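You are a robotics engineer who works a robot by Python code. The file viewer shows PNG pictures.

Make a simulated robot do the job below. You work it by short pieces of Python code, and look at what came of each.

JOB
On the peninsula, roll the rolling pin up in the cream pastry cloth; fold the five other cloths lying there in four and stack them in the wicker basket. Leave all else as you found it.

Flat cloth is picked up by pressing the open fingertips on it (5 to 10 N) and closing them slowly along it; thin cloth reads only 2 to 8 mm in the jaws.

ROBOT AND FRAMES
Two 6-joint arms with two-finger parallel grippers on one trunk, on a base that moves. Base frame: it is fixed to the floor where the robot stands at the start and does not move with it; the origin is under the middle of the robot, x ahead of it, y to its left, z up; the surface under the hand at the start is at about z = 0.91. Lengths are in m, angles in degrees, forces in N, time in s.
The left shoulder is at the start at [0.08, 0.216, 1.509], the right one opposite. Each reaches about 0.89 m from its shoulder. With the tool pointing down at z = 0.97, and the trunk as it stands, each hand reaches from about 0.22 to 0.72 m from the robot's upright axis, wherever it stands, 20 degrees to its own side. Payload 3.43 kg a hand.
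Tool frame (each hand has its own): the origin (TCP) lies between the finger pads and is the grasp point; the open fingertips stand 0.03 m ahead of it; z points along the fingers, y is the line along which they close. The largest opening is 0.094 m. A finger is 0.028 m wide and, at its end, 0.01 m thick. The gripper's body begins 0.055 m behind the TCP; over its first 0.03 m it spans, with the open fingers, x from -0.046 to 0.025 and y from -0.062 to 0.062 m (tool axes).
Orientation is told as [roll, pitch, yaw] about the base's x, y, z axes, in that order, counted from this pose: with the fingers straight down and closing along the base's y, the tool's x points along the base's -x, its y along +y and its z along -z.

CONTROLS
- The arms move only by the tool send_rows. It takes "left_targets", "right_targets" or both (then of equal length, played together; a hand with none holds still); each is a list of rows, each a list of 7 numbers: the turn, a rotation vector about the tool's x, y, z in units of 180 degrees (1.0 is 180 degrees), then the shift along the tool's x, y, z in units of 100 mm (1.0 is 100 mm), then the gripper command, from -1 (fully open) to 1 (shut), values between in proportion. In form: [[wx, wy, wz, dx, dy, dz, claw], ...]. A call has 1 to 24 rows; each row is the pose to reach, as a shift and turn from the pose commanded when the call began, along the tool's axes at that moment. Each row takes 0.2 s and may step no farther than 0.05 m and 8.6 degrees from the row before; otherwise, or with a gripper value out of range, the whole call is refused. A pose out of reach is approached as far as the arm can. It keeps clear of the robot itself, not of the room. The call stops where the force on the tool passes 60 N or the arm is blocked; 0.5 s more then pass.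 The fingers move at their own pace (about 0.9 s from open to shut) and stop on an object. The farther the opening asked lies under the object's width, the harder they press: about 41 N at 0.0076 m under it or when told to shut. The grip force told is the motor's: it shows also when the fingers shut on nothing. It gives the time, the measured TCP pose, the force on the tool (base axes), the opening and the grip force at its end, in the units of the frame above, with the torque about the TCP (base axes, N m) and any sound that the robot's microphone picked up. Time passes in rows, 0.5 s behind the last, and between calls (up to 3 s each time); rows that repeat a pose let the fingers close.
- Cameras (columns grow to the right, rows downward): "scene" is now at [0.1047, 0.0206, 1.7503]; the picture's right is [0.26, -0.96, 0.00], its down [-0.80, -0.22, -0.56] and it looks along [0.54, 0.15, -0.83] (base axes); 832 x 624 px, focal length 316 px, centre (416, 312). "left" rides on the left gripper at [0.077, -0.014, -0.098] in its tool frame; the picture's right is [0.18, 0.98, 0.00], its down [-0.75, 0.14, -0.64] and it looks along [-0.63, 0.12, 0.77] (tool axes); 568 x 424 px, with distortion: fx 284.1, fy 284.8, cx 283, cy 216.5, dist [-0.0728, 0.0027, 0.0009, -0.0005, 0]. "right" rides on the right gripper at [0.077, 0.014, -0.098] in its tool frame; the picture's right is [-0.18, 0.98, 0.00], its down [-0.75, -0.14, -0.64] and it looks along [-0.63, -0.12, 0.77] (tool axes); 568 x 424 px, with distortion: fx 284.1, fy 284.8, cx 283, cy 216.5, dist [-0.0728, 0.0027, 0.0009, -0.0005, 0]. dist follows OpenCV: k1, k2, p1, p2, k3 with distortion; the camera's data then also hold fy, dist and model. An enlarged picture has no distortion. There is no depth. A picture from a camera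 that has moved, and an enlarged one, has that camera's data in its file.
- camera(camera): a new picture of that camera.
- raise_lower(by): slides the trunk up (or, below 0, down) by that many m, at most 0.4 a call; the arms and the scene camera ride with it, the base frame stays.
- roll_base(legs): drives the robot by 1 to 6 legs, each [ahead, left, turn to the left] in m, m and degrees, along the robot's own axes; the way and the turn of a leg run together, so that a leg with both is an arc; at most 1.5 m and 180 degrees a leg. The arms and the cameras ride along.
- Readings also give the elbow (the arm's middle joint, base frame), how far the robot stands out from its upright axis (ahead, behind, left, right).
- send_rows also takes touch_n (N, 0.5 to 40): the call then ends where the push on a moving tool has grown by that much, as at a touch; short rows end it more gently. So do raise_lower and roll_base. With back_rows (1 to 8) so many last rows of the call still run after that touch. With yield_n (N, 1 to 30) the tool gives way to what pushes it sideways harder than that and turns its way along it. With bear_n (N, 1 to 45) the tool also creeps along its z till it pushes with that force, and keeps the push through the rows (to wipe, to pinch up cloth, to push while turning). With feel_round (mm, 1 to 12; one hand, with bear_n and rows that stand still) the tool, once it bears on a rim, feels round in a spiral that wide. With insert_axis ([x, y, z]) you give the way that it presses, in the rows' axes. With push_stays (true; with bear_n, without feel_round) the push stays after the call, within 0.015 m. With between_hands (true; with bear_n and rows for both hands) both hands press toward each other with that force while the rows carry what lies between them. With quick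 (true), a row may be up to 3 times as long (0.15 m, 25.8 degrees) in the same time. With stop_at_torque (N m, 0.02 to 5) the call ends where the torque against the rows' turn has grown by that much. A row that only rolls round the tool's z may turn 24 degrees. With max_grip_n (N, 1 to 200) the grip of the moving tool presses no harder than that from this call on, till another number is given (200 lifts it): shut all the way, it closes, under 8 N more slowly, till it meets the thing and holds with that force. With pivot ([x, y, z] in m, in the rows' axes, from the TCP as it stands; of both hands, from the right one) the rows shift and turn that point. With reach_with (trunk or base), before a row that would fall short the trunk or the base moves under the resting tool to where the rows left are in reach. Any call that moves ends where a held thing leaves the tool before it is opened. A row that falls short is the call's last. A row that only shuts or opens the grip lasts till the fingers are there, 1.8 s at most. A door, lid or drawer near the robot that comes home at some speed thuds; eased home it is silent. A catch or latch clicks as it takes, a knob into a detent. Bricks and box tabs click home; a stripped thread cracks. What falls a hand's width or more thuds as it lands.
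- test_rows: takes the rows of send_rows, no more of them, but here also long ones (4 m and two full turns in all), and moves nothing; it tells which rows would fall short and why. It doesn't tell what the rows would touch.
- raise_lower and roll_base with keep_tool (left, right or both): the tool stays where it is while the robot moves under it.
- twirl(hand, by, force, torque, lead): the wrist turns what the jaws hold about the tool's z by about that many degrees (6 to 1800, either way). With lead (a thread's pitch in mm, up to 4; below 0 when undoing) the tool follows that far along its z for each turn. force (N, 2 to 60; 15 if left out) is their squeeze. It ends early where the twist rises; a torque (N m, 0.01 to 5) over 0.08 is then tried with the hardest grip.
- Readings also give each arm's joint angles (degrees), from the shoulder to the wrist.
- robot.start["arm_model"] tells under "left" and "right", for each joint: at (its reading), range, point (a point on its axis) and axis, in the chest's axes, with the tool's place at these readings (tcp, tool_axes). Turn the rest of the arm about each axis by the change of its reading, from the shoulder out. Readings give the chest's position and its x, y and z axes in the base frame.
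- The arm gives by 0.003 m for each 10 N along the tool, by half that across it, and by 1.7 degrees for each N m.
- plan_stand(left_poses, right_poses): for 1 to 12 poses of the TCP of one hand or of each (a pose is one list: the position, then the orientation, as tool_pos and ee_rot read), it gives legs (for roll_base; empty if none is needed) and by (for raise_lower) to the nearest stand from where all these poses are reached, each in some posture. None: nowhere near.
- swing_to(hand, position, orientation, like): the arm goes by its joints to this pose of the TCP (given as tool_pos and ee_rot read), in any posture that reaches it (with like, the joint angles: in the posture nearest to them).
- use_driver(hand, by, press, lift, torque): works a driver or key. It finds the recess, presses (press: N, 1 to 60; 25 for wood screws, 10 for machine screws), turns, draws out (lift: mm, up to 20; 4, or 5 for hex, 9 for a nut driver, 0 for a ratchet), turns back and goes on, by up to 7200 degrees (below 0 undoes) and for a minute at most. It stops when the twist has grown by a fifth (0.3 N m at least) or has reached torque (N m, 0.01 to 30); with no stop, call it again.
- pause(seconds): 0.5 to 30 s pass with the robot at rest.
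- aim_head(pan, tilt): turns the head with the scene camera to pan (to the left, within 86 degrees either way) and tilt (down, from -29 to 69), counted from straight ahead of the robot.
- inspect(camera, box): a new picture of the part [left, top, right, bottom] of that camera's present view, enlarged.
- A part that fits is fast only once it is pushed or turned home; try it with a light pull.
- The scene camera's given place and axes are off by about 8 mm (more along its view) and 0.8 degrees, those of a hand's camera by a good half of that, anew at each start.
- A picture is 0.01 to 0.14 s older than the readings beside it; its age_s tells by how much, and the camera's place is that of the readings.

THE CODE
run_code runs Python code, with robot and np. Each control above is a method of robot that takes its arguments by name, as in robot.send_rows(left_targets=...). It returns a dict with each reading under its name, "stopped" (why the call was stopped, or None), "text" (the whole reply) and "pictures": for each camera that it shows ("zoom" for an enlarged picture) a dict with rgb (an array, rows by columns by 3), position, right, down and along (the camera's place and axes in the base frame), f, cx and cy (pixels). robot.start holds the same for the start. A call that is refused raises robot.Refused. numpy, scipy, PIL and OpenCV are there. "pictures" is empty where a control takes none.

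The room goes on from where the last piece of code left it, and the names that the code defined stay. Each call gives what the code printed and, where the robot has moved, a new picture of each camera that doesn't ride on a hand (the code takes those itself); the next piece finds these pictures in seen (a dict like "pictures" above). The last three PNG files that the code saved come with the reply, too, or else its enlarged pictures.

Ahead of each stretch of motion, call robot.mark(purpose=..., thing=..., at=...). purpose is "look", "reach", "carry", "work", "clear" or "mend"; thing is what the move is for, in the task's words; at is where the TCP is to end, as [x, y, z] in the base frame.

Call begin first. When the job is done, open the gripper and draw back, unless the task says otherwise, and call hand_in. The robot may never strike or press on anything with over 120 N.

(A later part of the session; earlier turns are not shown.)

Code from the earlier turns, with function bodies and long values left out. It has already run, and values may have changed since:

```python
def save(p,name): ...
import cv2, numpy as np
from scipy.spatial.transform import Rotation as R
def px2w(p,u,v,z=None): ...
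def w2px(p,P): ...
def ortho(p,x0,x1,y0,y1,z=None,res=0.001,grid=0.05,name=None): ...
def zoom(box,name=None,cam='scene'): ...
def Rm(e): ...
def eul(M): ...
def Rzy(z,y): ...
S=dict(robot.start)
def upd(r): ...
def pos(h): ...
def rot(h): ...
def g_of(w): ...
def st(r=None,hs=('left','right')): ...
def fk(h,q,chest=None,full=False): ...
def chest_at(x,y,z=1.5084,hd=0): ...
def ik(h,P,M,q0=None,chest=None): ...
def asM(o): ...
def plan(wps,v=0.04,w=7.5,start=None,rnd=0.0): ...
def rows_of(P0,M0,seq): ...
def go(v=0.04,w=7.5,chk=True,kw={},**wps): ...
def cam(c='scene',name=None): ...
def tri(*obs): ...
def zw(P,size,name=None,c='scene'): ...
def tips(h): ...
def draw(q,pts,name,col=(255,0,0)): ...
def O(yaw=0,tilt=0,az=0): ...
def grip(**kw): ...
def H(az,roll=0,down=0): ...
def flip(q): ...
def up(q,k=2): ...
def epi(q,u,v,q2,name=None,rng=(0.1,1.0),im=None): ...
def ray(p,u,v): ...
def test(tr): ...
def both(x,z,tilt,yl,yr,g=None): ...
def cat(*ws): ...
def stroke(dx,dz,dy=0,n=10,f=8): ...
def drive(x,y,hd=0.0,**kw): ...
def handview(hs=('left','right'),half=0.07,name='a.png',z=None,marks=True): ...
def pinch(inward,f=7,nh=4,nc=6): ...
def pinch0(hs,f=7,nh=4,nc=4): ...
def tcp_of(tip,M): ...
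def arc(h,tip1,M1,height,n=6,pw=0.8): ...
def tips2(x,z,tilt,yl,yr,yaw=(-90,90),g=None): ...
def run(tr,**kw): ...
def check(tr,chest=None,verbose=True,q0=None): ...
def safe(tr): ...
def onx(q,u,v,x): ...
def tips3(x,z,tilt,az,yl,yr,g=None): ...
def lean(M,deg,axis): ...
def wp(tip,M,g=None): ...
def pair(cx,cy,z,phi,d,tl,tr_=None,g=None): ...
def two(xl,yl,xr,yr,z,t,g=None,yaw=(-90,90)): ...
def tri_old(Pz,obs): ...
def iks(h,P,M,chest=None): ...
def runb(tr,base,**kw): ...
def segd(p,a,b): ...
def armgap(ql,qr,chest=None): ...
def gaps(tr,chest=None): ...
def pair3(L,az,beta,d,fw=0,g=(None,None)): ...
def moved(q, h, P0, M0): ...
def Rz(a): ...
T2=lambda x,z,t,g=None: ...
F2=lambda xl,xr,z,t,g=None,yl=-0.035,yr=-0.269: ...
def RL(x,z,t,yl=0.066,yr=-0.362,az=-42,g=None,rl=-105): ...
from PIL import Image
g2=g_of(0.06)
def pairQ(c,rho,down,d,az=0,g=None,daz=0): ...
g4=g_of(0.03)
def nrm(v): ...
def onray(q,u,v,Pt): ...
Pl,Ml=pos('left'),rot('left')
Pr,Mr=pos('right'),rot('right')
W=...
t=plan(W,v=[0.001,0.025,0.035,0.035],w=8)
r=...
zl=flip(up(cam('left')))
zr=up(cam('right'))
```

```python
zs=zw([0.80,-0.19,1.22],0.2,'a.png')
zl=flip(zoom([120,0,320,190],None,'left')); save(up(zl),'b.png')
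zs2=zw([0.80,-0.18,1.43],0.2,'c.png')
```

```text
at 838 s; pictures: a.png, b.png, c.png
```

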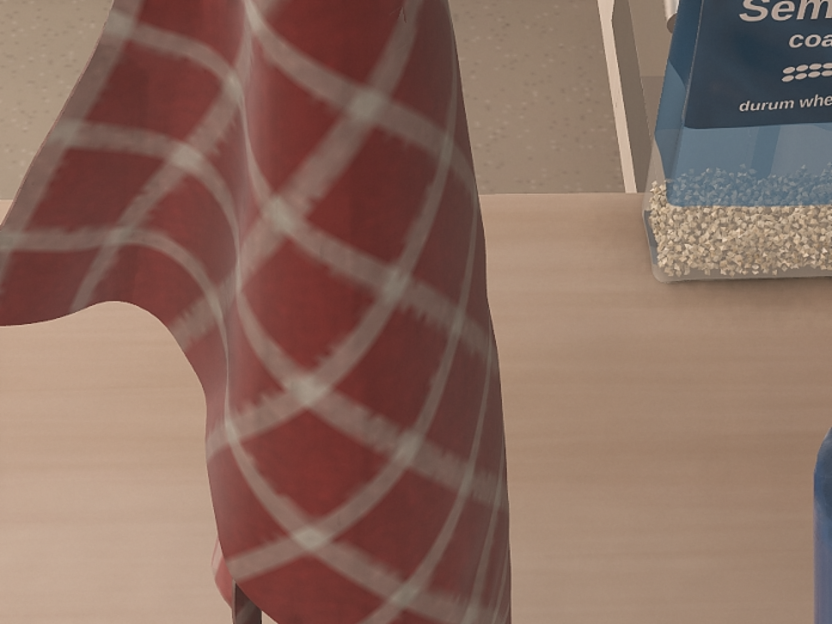

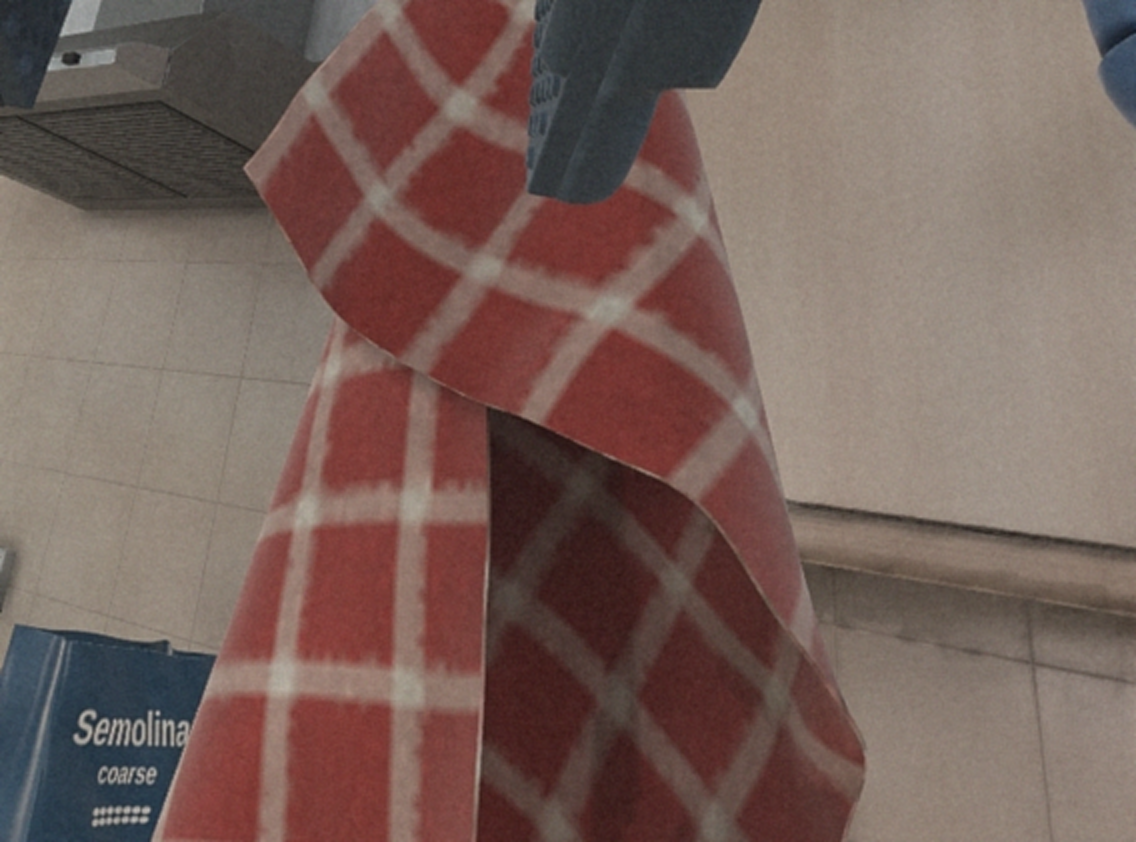

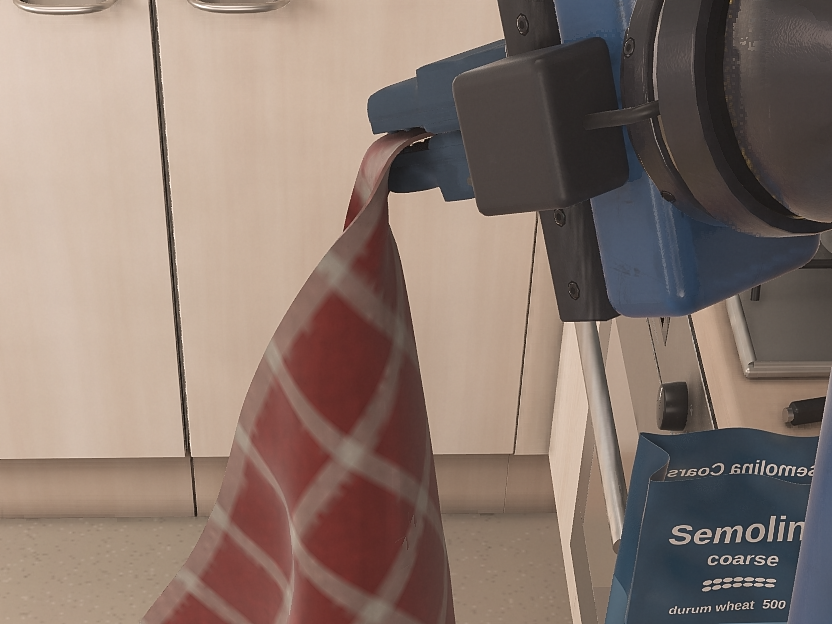

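```python
zs=zw([0.80,-0.12,1.26],0.26,'a.png')
zl=flip(zoom([150,0,370,200],None,'left')); zl=up(zl); save(zl,'b.png')
zr=up(cam('right')); save(zr,'c.png')
```

```text
at 841 s; pictures: a.png, b.png, c.png
```

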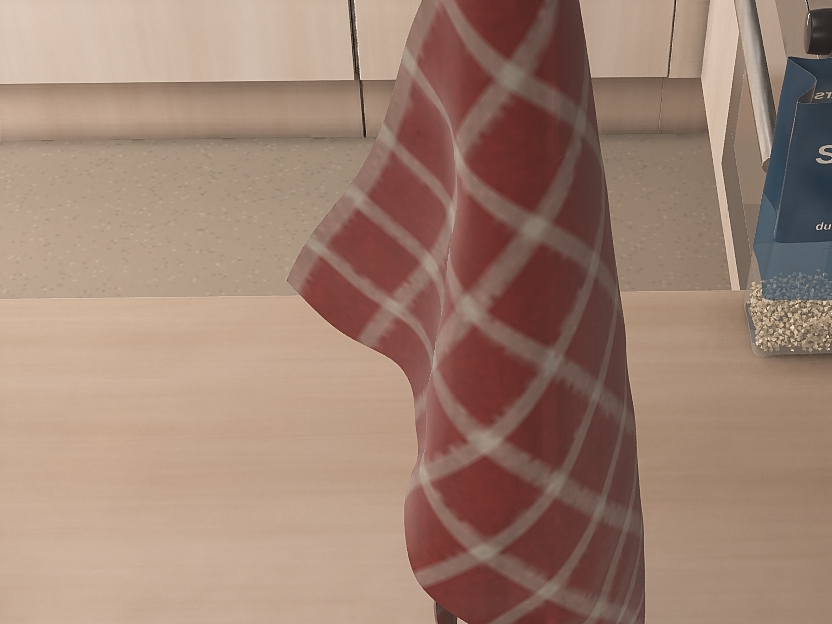

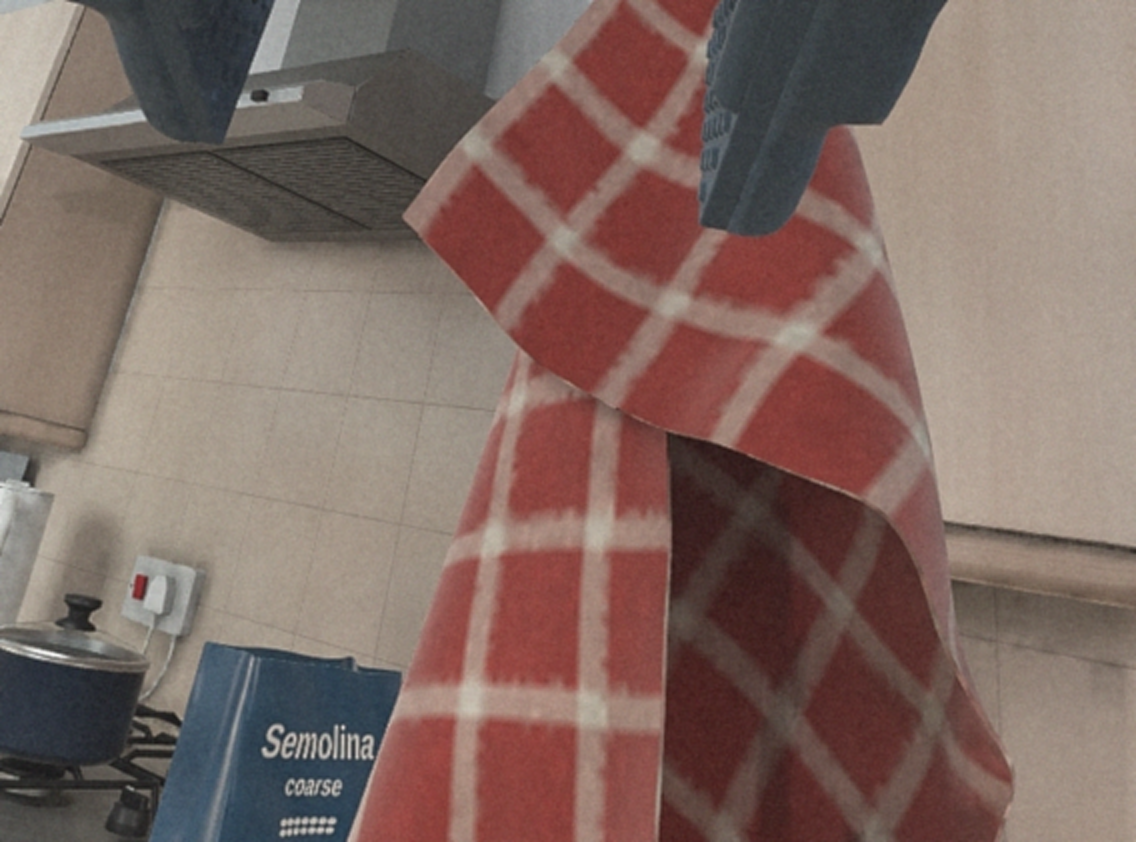

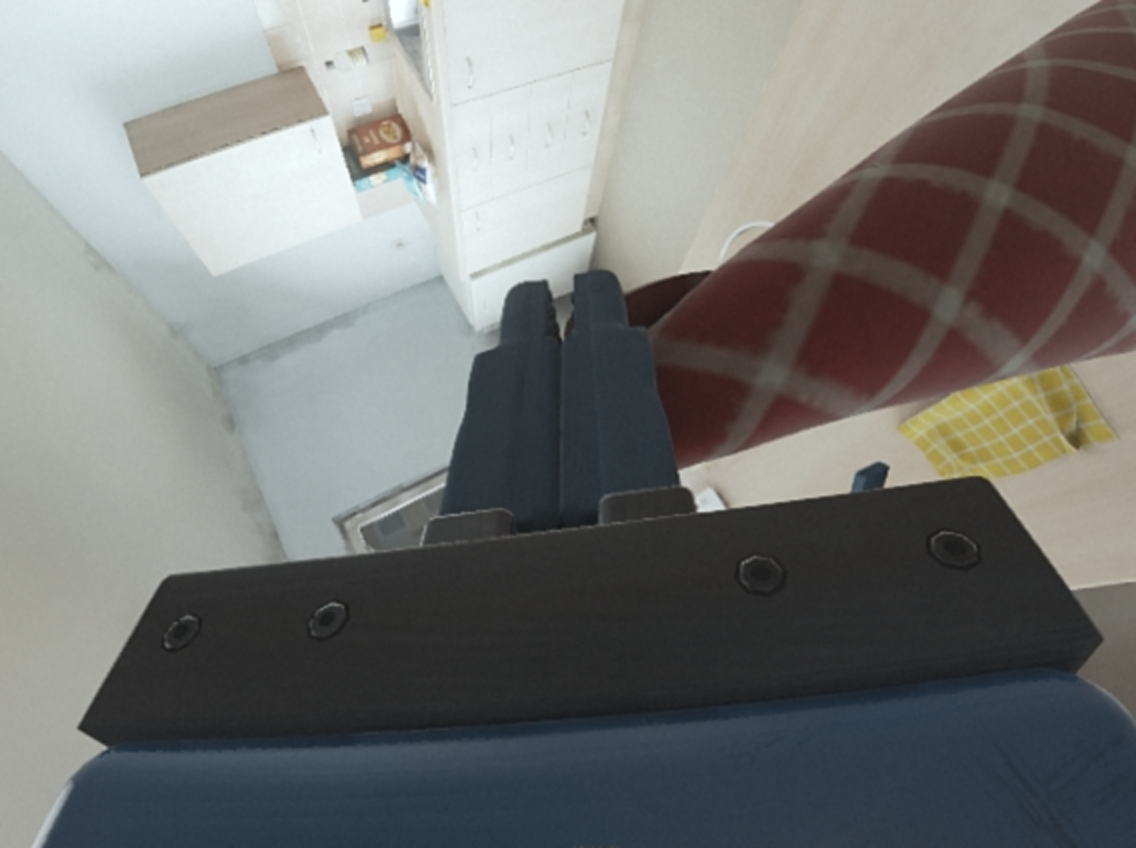

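```python
B,e_=tri((zs,287,280),(zl,404,216)); print(B,e_)
h1,e_=tri((zs,313,243),(zl,473,146)); h2,_=tri((zs,352,195),(zl,553,66)); l1,_=tri((zs,366,342),(zl,505,322)); c1,_=tri((zs,395,310),(zl,563,240))
print(h1,h2,l1,c1)
e2=nrm(h1-B); e1=nrm(l1-B); n_=nrm(np.cross(e1,e2))
print('hem',e2,'long',e1,'az',np.degrees(np.arctan2(e1[1],e1[0])),'dip',np.degrees(np.arcsin(-e1[2])),'n',n_,np.linalg.norm(l1-B),np.linalg.norm(h1-B))
r=upd(robot.camera(camera='scene')) if False else None
zq=zw([0.80,-0.17,1.49],0.10,'a.png')
print(S['right_finger_gap'],S['right_grip_force'])
```

```text
[ 0.8132 -0.0634  1.2696] [0.0026, 0.0026]
[ 0.8054 -0.0775  1.2963] [ 0.7946 -0.096   1.3298] [ 0.7973 -0.0964  1.2491] [ 0.7896 -0.1095  1.2762]
hem [-0.2518 -0.4516  0.8559] long [-0.3799 -0.7857 -0.4882] az -115.80560697973087 dip 29.223997909940802 n [-0.8935  0.4483 -0.0262] 0.04201712147961053 0.03114678291594586
0.0045 40.4
at 841 s; pictures: a.png
```

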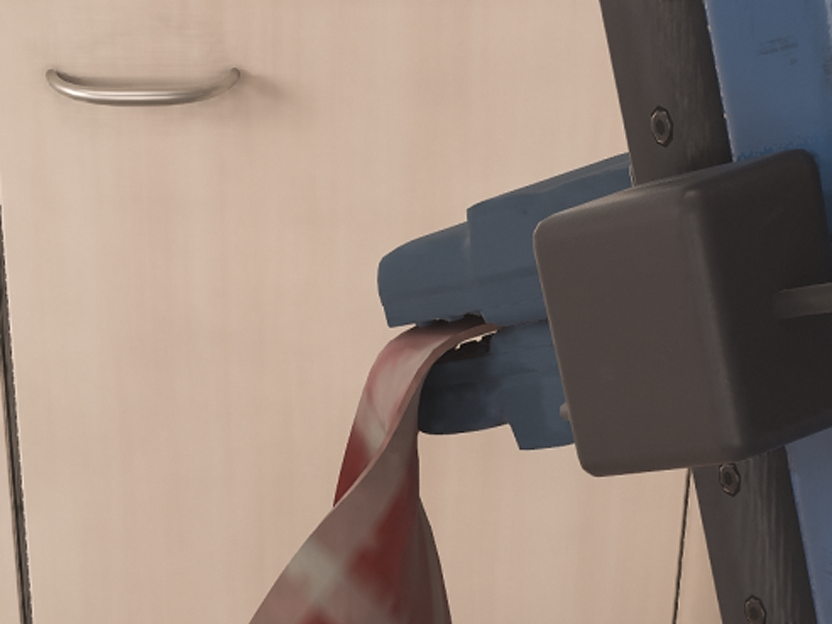

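```python
tipR=pos('right')+rot('right')[:,2]*0.03; MR=rot('right')
def grasp_frame(e1,e2,dipless=0):
    zt=nrm(e1); xt=-nrm(e2-(e2@zt)*zt); M=np.c_[xt,np.cross(zt,xt),zt]
    return M@R.from_euler('y',dipless,degrees=True).as_matrix()
for dl in (0,15,25,35):
    Q=R.from_euler('z',dl,degrees=True).as_matrix()
    Bq=tipR+Q@(B-tipR)
    for ex in (10,):
        Mg=R.from_euler('z',ex,degrees=True).as_matrix()@Q@grasp_frame(e1,e2,-8)
        pre=Bq-Mg[:,2]*0.09-Mg[:,0]*0.012
        W=dict(left=[(pre,Mg,g2),(pre+Mg[:,2]*0.09,Mg,g2)],right=[wp(tipR,Q@MR,1.0)]*2)
        t=plan(W,v=0.04,w=8); print(dl,ex,np.round(Mg[:,2],2),np.round(min(gaps(t)),3),check(t))
```

```text
check left 10 rows err 0.0259 jump 16 elbow z 1.16 end q [   5.   48.    0.   59.   74. -115.  -82.] (6, array([  12.,   55.,    0.,   51.,   75., -115.,  -85.]))
check right 10 rows err 0.0000 jump 0 elbow z 1.29 end q [ -12.   48.    0.  123.   21. -109.  -94.] 
0 10 [-0.26 -0.9  -0.36] 0.345 False
check left 9 rows err 0.0000 jump 9 elbow z 1.15 end q [   7.   35.    0.   84.   74. -106.  -66.] 
check right 9 rows err 0.0000 jump 3 elbow z 1.29 end q [  -6.   49.    0.  117.   41. -108. -100.] 
15 10 [-0.02 -0.93 -0.36] 0.345 True
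check left 7 rows err 0.0000 jump 8 elbow z 1.16 end q [   7.   28.    0.   97.   71. -100.  -58.] 
check right 7 rows err 0.0000 jump 8 elbow z 1.29 end q [  -2.   51.    0.  111.   51. -107. -106.] 
25 10 [ 0.14 -0.92 -0.36] 0.345 True
check left 8 rows err 0.0000 jump 5 elbow z 1.15 end q [  5.  21.   0. 108.  65. -93. -51.] 
check right 8 rows err 0.0000 jump 9 elbow z 1.30 end q [  -0.   53.    0.  103.   61. -108. -113.] 
35 10 [ 0.3  -0.88 -0.36] 0.345 True
at 841 s; pictures: none, as the robot has not moved
```

```python
Q=R.from_euler('z',20,degrees=True).as_matrix(); Bq=tipR+Q@(B-tipR)
Mg=R.from_euler('z',8,degrees=True).as_matrix()@Q@grasp_frame(e1,e2,-8)
pre=Bq-Mg[:,2]*0.085-Mg[:,0]*0.012
W=dict(left=[(pre,Mg,g2)],right=[wp(tipR,Q@MR,1.0)])
t=plan(W,v=0.025,w=6)
robot.mark(purpose='reach',thing='red check cloth',at=[float(x) for x in Bq])
if safe(t):
    r=run(t); st(r)
```

```text
l [0.773  0.0088 1.3105] [  3.5 -68.7 -92. ] F [4.4, -0.3, 0.5] gap 0.0599 gf 0.0 q [15.2, 36.1, 0.0, 88.1, 78.8, -112.3, -61.9]
r [ 0.7858 -0.1919  1.5026] [-61.9  -0.3 144.8] F [-2.4, -2.4, -2.7] gap 0.0047 gf 40.7 q [-3.9, 50.2, 0.0, 113.7, 46.0, -107.4, -102.8]
t 843.4 base [0.1762, -0.1511, -0.1] chest [0.1777, -0.1523, 1.5084]
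  > left joints allow a turn about the tool's z of: [110.0, -230.0]
  > right joints allow a turn about the tool's z of: [270.0, -60.0]
  > stops so far: 1
at 844 s; pictures: scene
```

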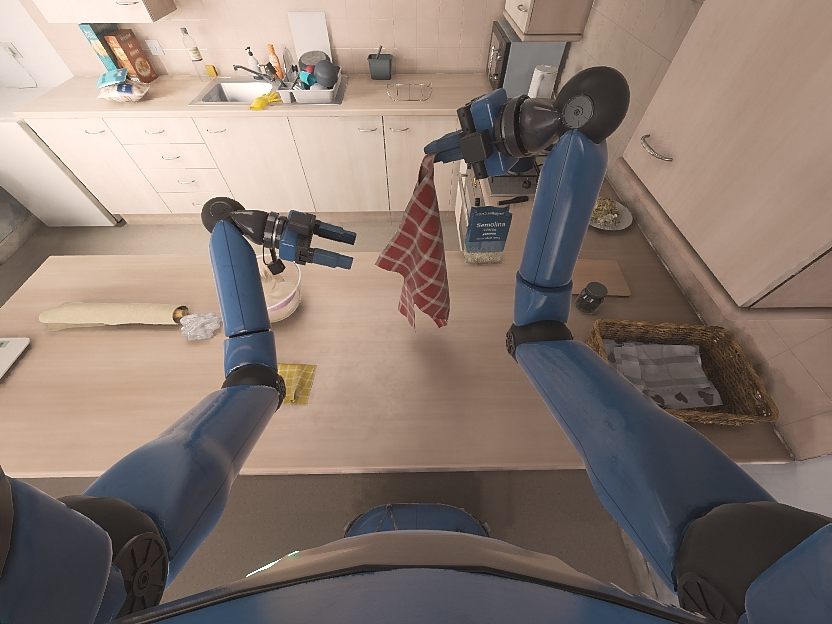

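```python
zs=zw(Bq,0.2,'a.png')
zl=up(flip(zoom([130,10,430,235],None,'left'))); save(zl,'b.png')
```

```text
at 844 s; pictures: a.png, b.png
```

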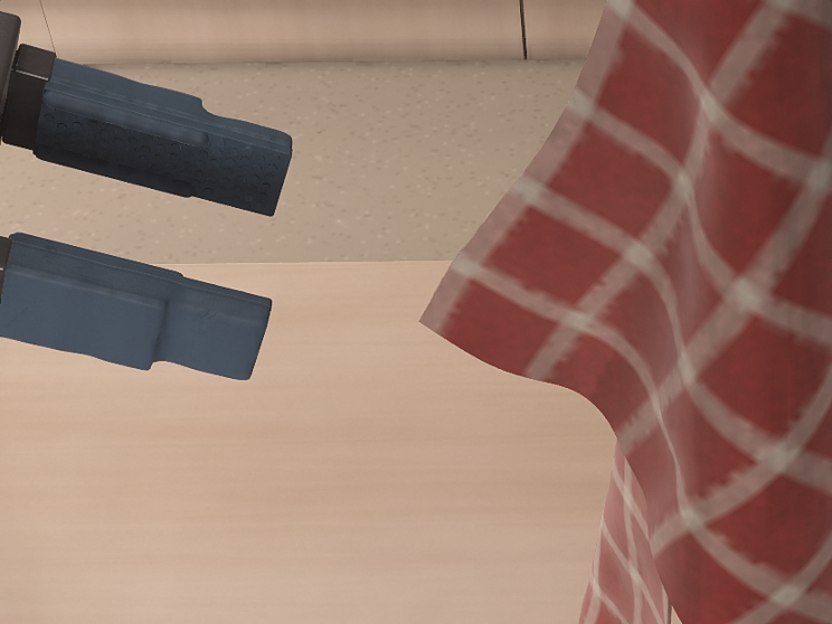

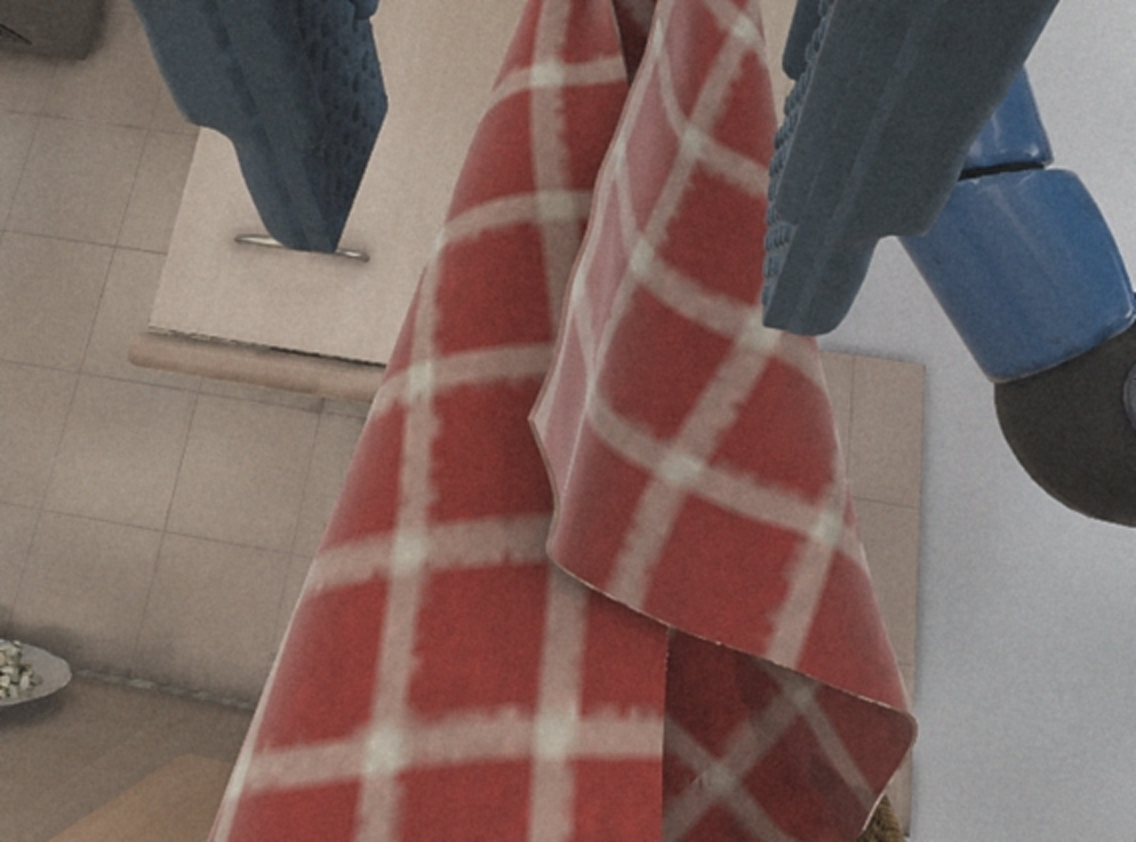

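```python
B2,e_=tri((zs,420,321),(zl,531,417)); B2=onray(zl,531,417,B2)
P2,M2=pos('left'),rot('left'); a=(B2-P2)@M2; print(B2,e_,np.round(a,4))
if 0.05<a[2]<0.12 and abs(a[1])<0.02:
    t=plan(dict(left=[(P2+M2@[a[0]-0.011,a[1],a[2]+0.002],M2,g_of(0.045))]),v=0.02)
    if safe(t):
        r=run(t)
zs=zw(Bq,0.2,'a.png')
zl=up(flip(zoom([130,10,430,235],None,'left'))); save(zl,'b.png')
```

```text
[ 0.777  -0.0655  1.2698] [0.0012, 0.0012] [0.011  0.0015 0.0841]
at 846 s; pictures: scene, a.png, b.png
```

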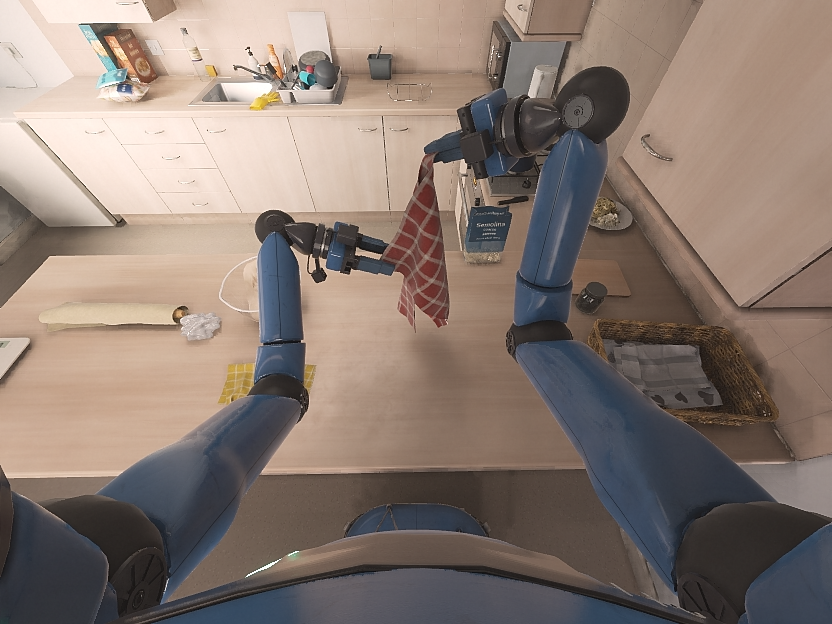

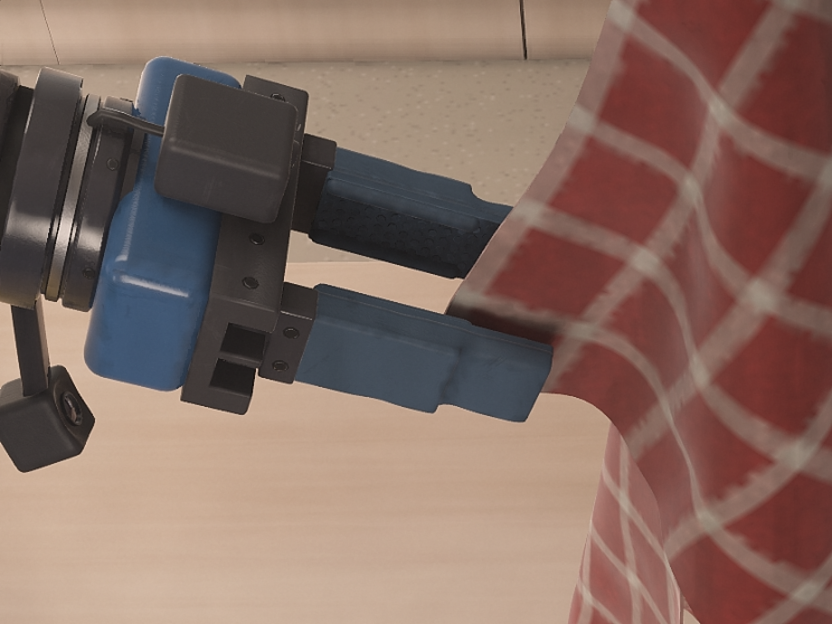

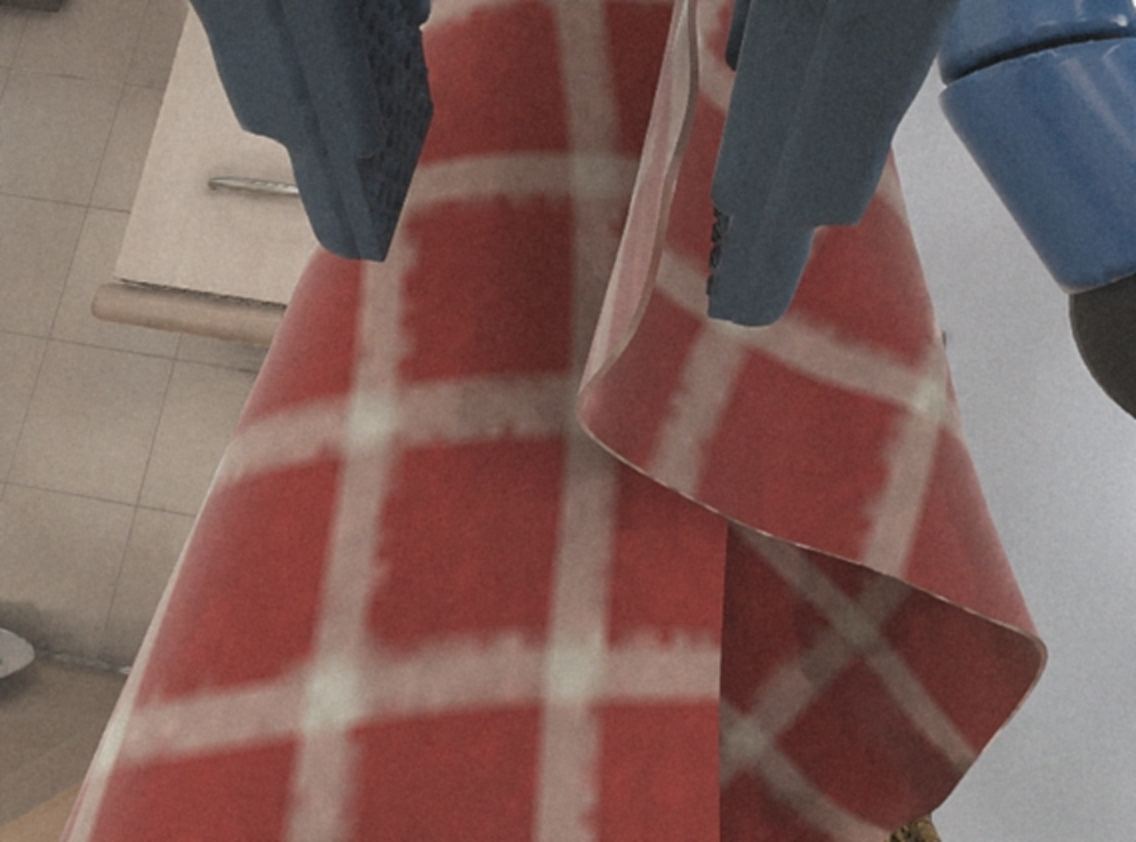

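```python
r=grip(left=1.0); st(r,['left'])
robot.mark(purpose='work',thing='red check cloth',at=[0.83,-0.155,1.41])
W=dict(left=[wp([0.82,-0.04,1.34],H(-45,-40,15),1.0),wp([0.86,-0.022,1.405],O(-90,78),1.0)],
       right=[wp([0.83,-0.24,1.46],H(28,90,20),1.0),wp([0.86,-0.288,1.405],O(90,78),1.0)])
t=plan(W,v=0.03,w=7.5)
dd=[round(float(np.linalg.norm((a[0]+a[1][:,2]*0.015)-(b[0]+b[1][:,2]*0.015))),3) for a,b in zip(t['left'],t['right'])]
print(len(dd),dd,np.round(min(gaps(t)),3),check(t))
if max(dd)<0.272 and safe(t):
    r=run(t); st(r)
```

```text
l [ 0.7773 -0.0709  1.2793] [  4.  -68.6 -92.7] F [3.7, 0.0, 0.6] gap 0.0058 gf 41.4 q [6.4, 32.4, 0.0, 88.5, 73.6, -104.6, -63.6]
t 847.0 base [0.1762, -0.1511, -0.1] chest [0.1775, -0.1521, 1.5084]
  > left_mean force: [4.05, -0.08, 0.67]
  > right_mean force: [-0.82, -1.37, -2.66]
  > left joints allow a turn about the tool's z of: [100.0, -230.0]
  > stops so far: 1
check left 15 rows err 0.0000 jump 8 elbow z 1.19 end q [-13.  26.   0. 124. -13. -73. -83.] 
check right 15 rows err 0.0000 jump 5 elbow z 1.20 end q [-12.  26.   0. 124. -12. -72. -84.] 
15 [0.237, 0.234, 0.232, 0.233, 0.236, 0.241, 0.249, 0.247, 0.247, 0.247, 0.249, 0.252, 0.255, 0.26, 0.266] 0.266 True
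l [ 0.8297 -0.0226  1.4122] [ 77.9   0.1 -89.7] F [2.7, -2.5, 0.8] gap 0.0061 gf 41.5 q [-13.0, 25.8, 0.0, 124.3, -13.8, -72.9, -83.1]
r [ 0.8311 -0.2884  1.4112] [-78.3  -0.2  90.2] F [-1.1, -4.8, -1.5] gap 0.0047 gf 40.9 q [-12.0, 25.5, 0.0, 124.2, -12.0, -72.0, -83.7]
t 851.7 base [0.1762, -0.1511, -0.1] chest [0.1773, -0.1522, 1.5084]
  > left joints allow a turn about the tool's z of: [90.0, -250.0]
  > right joints allow a turn about the tool's z of: [250.0, -80.0]
  > stops so far: 1
at 852 s; pictures: scene
```

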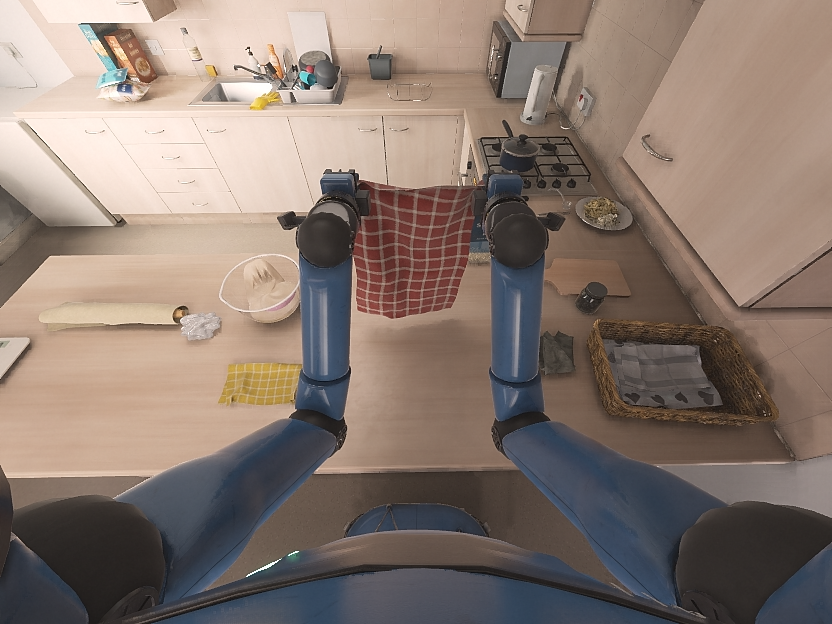

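```python
zs=zw([0.86,-0.155,1.24],0.42,'a.png')
a=cam('left')['rgb']; b=cam('right')['rgb']
Image.fromarray(np.hstack([a,b])).save('b.png')
zq=zw([0.85,-0.155,1.39],0.24,'c.png')
```

```text
at 859 s; pictures: a.png, b.png, c.png
```

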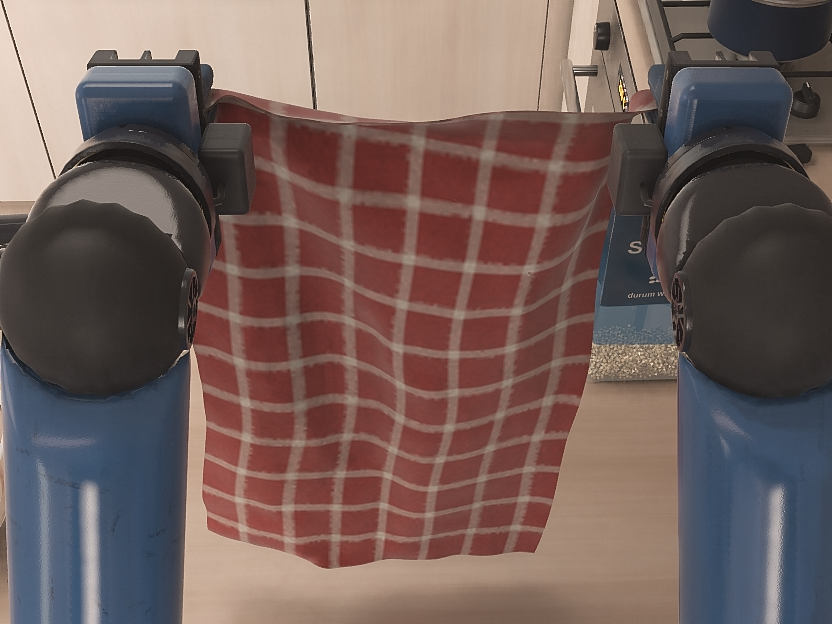

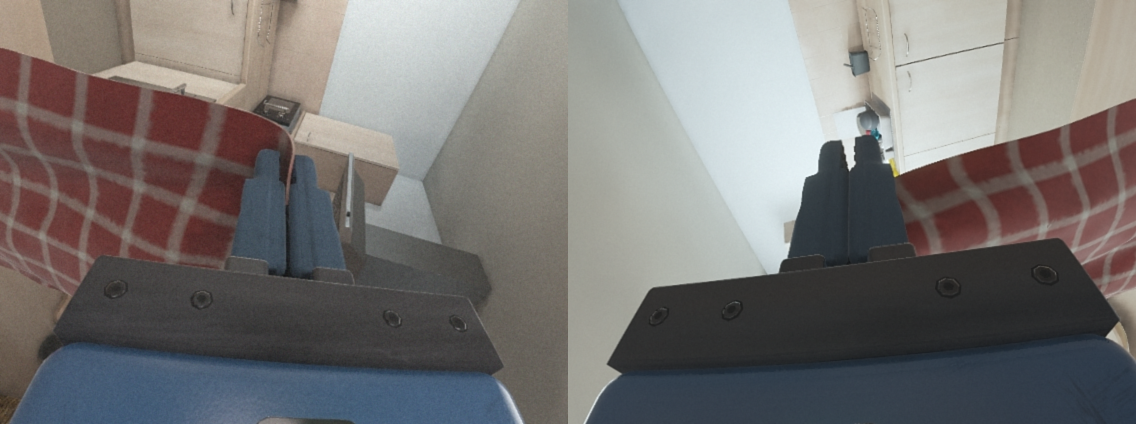

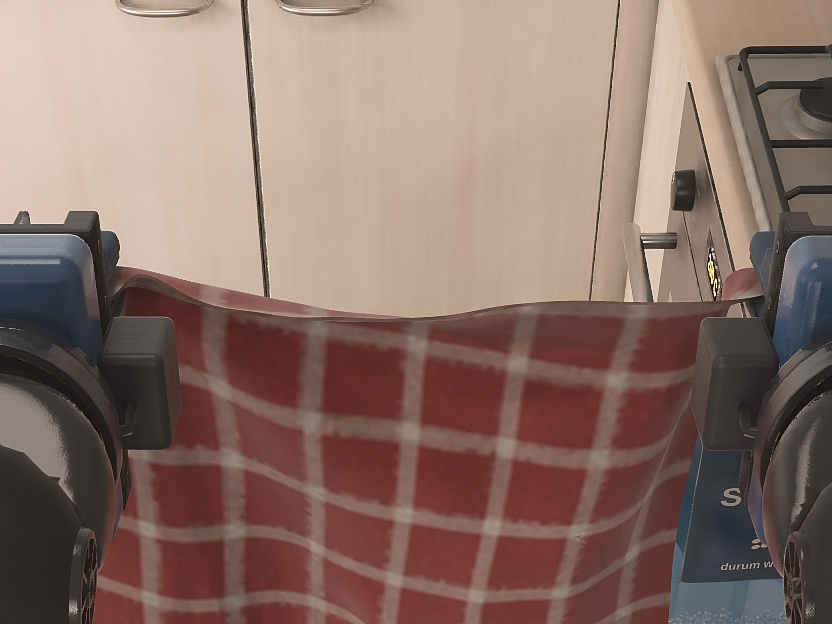

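```python
def K(x,z,t,dxr=0.012,dzr=0.018,yl=-0.014,yr=-0.296,g=None): return dict(left=wp([x,yl,z],O(-90,t),g),right=wp([x+dxr,yr,z+dzr],O(90,t),g))
W=cat(K(0.86,1.39,78),K(0.72,1.26,66),K(0.565,1.12,50))
t=plan(W,v=[0.01,0.028,0.028],w=7)
robot.mark(purpose='work',thing='red check cloth',at=[0.545,-0.155,1.14])
print(check(t))
if safe(t):
    r=run(t); st(r)
z=zw([0.72,-0.155],0.40,'a.png')
ortho(z,0.5,0.9,-0.36,0.05,res=0.0005,name='b.png');
```

```text
check left 17 rows err 0.0000 jump 4 elbow z 1.14 end q [-31. -31.   0. 145. -25. -70. -60.] 
check right 17 rows err 0.0000 jump 4 elbow z 1.14 end q [-27. -28.   0. 146. -22. -73. -65.] 
True
l [ 0.5411 -0.0136  1.1385] [ 50.2  -0.3 -90.5] F [1.8, -6.2, 1.0] gap 0.0059 gf 41.5 q [-30.4, -31.7, 0.0, 144.5, -24.2, -68.6, -60.1]
r [ 0.5531 -0.2956  1.1589] [-50.    0.2  90.1] F [0.9, 2.2, -3.3] gap 0.0047 gf 41.9 q [-27.4, -28.1, 0.0, 146.7, -21.5, -73.1, -65.4]
t 863.9 base [0.1761, -0.1511, -0.1] chest [0.1755, -0.1521, 1.5084]
  > left joints allow a turn about the tool's z of: [110.0, -230.0]
  > right joints allow a turn about the tool's z of: [230.0, -100.0]
  > stops so far: 1
at 865 s; pictures: scene, a.png, b.png
```

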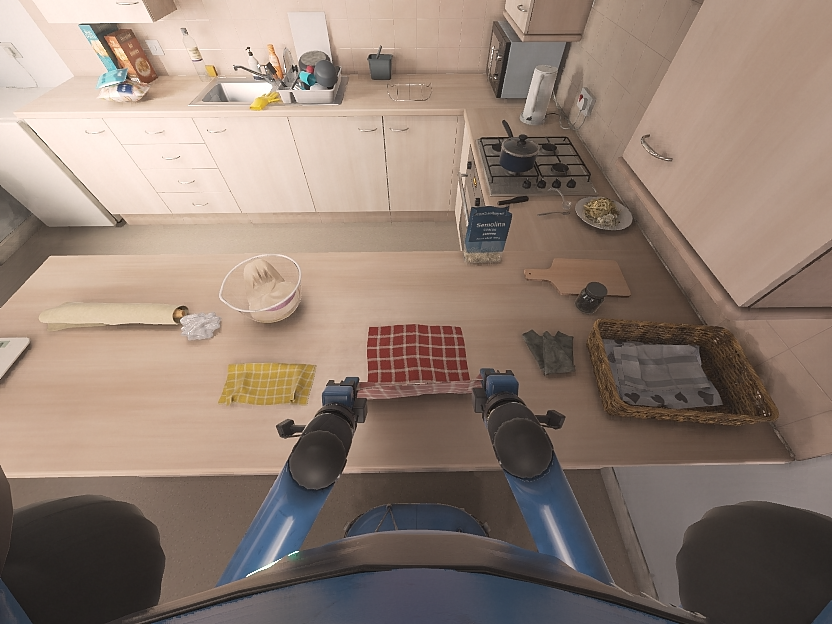

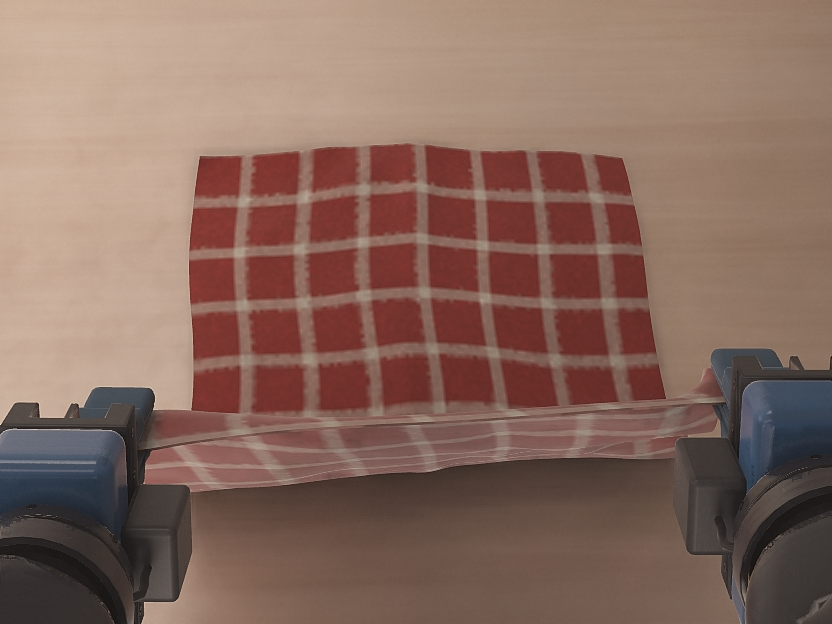

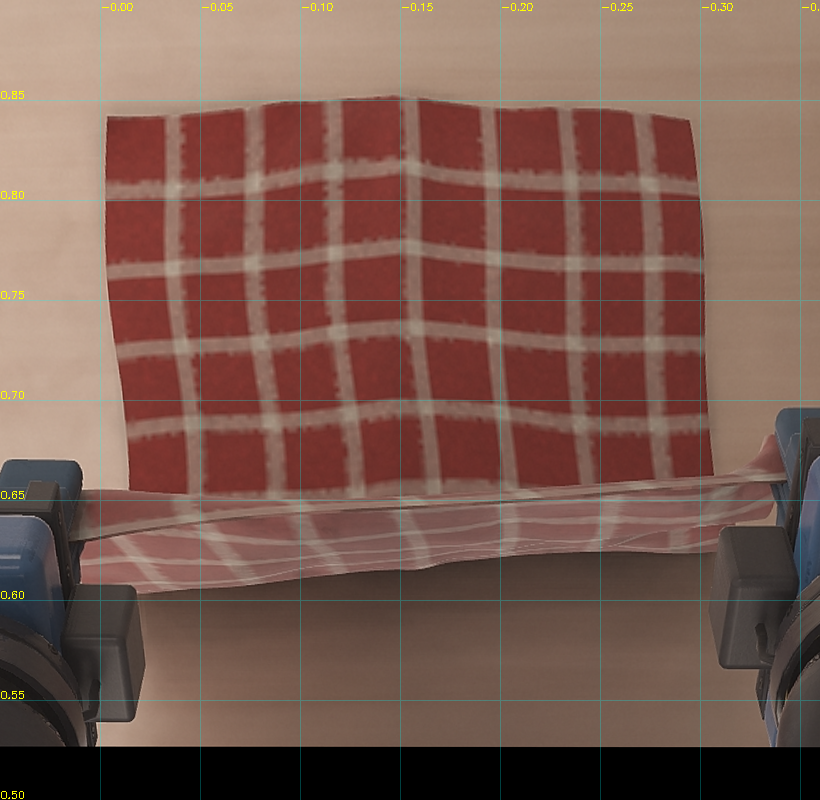

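```python
kw=dict(yl=-0.012,yr=-0.291)
W=cat(K(0.66,1.085,41,**kw),K(0.74,1.02,31,dzr=0.012,**kw),K(0.785,0.96,23,dzr=0.005,**kw),K(0.795,0.924,20,dxr=0.008,dzr=-0.002,**kw))
t=plan(W,v=[0.026,0.026,0.022,0.013],w=7)
robot.mark(purpose='work',thing='red check cloth',at=[0.785,-0.152,0.952])
if safe(t):
    r=run(t); st(r)
z=zw([0.72,-0.155],0.34,'a.png')
a=cam('left')['rgb']; b=cam('right')['rgb']
Image.fromarray(np.hstack([a,b])).save('b.png')
```

```text
l [ 0.786  -0.0096  0.9513] [ 20.    0.1 -89.7] F [1.3, -5.2, -0.8] gap 0.0058 gf 41.0 q [-9.0, 17.7, 0.0, 73.5, -3.5, -71.5, -80.0]
r [ 0.7939 -0.2911  0.9491] [-19.9   0.   90.1] F [-0.2, 3.8, -0.8] gap 0.0045 gf 40.9 q [-9.5, 19.5, 0.0, 70.5, -3.4, -70.4, -80.1]
t 870.4 base [0.1762, -0.1511, -0.1] chest [0.1777, -0.1523, 1.5084]
  > left joints allow a turn about the tool's z of: [90.0, -250.0]
  > right joints allow a turn about the tool's z of: [250.0, -90.0]
  > stops so far: 1
at 873 s; pictures: scene, a.png, b.png
```

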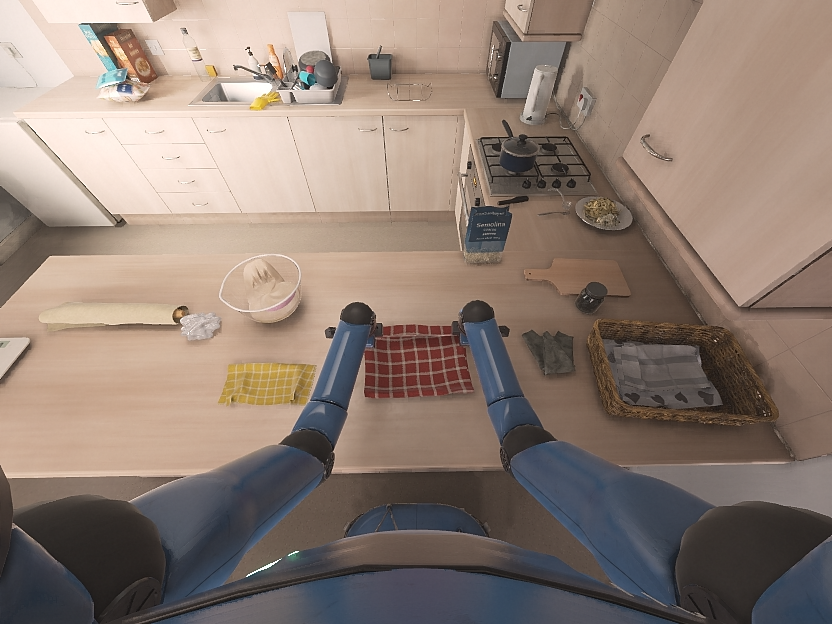

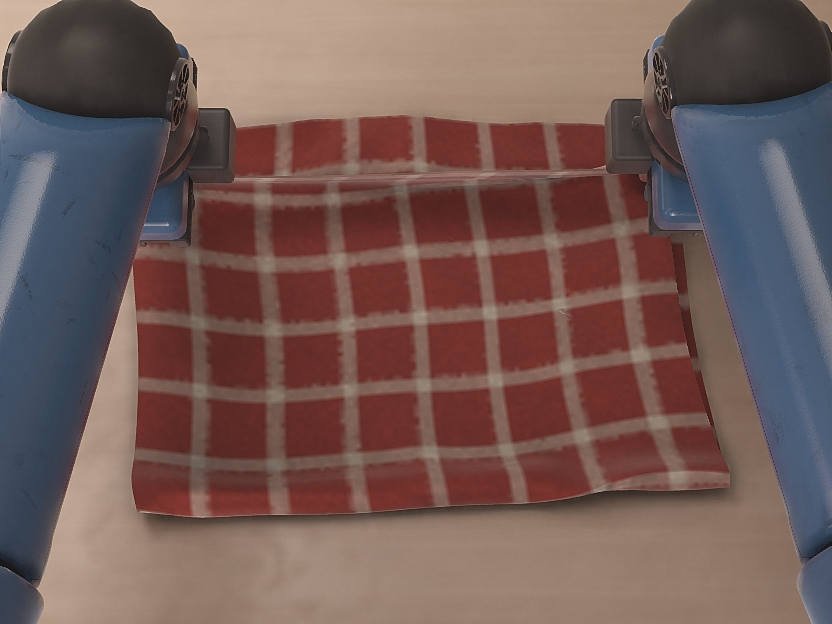

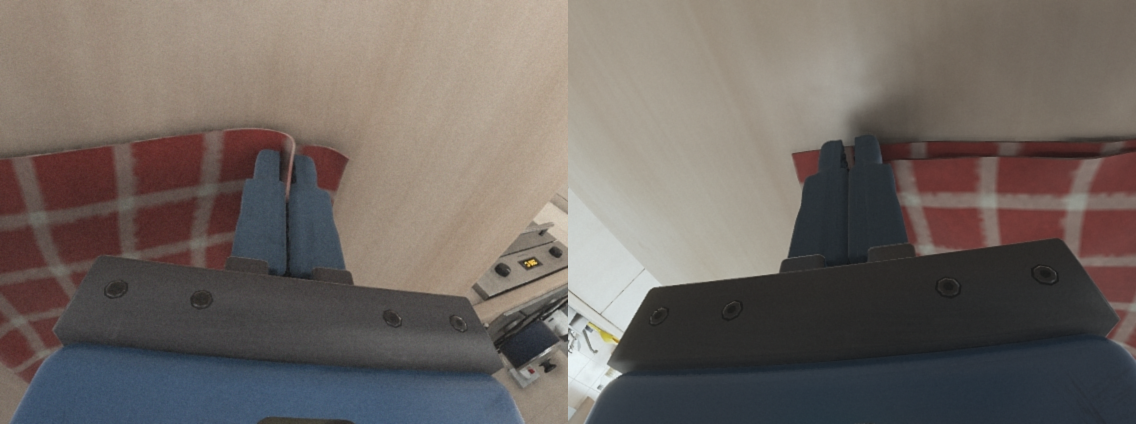

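```python
g22=g_of(0.022)
W=dict(left=[wp([0.796,-0.012,0.927],O(-90,20),g22),wp([0.805,-0.016,0.928],O(-90,19),g22),wp([0.845,-0.018,0.929],O(-90,14),g22),wp([0.85,-0.018,0.975],O(-90,14),g22)],
       right=[wp([0.804,-0.291,0.925],O(90,20),g22),wp([0.806,-0.272,0.926],O(90,19),g22),wp([0.845,-0.272,0.928],O(90,14),g22),wp([0.85,-0.272,0.975],O(90,14),g22)])
t=plan(W,v=[0.0012,0.012,0.014,0.025],w=7)
t={h:[(P_,M_,g22) for P_,M_,g in t[h]] for h in t}
print(len(t['left']),check(t))
robot.mark(purpose='clear',thing='red check cloth',at=[0.84,-0.15,1.0])
if safe(t):
    r=run(t); st(r)
z=zw([0.72,-0.155],0.34,'a.png')
ortho(z,0.56,0.88,-0.36,0.04,res=0.0004,name='c.png')
a=cam('left')['rgb']; b=cam('right')['rgb']
Image.fromarray(np.hstack([a,b])).save('b.png')
```

```text
check left 12 rows err 0.0000 jump 5 elbow z 1.17 end q [ -8.  32.   0.  62.  -2. -80. -81.] 
check right 12 rows err 0.0000 jump 5 elbow z 1.18 end q [-10.  32.   0.  61.  -3. -79. -80.] 
12 True
l [ 0.8421 -0.0168  1.004 ] [ 13.9   0.1 -90. ] F [1.6, -1.3, -0.6] gap 0.0218 gf 0.1 q [-8.4, 31.8, 0.0, 61.7, -2.2, -79.9, -81.4]
r [ 0.8416 -0.2725  1.0043] [-14.1   0.1  90. ] F [-0.9, 1.3, -2.4] gap 0.0214 gf 0.0 q [-10.2, 32.3, 0.0, 61.0, -2.6, -79.4, -79.7]
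t 877.2 base [0.176, -0.1511, -0.1] chest [0.1764, -0.1521, 1.5084]
  > left joints allow a turn about the tool's z of: [90.0, -250.0]
  > right joints allow a turn about the tool's z of: [250.0, -90.0]
  > stops so far: 1
at 877 s; pictures: scene, a.png, c.png, b.png
```

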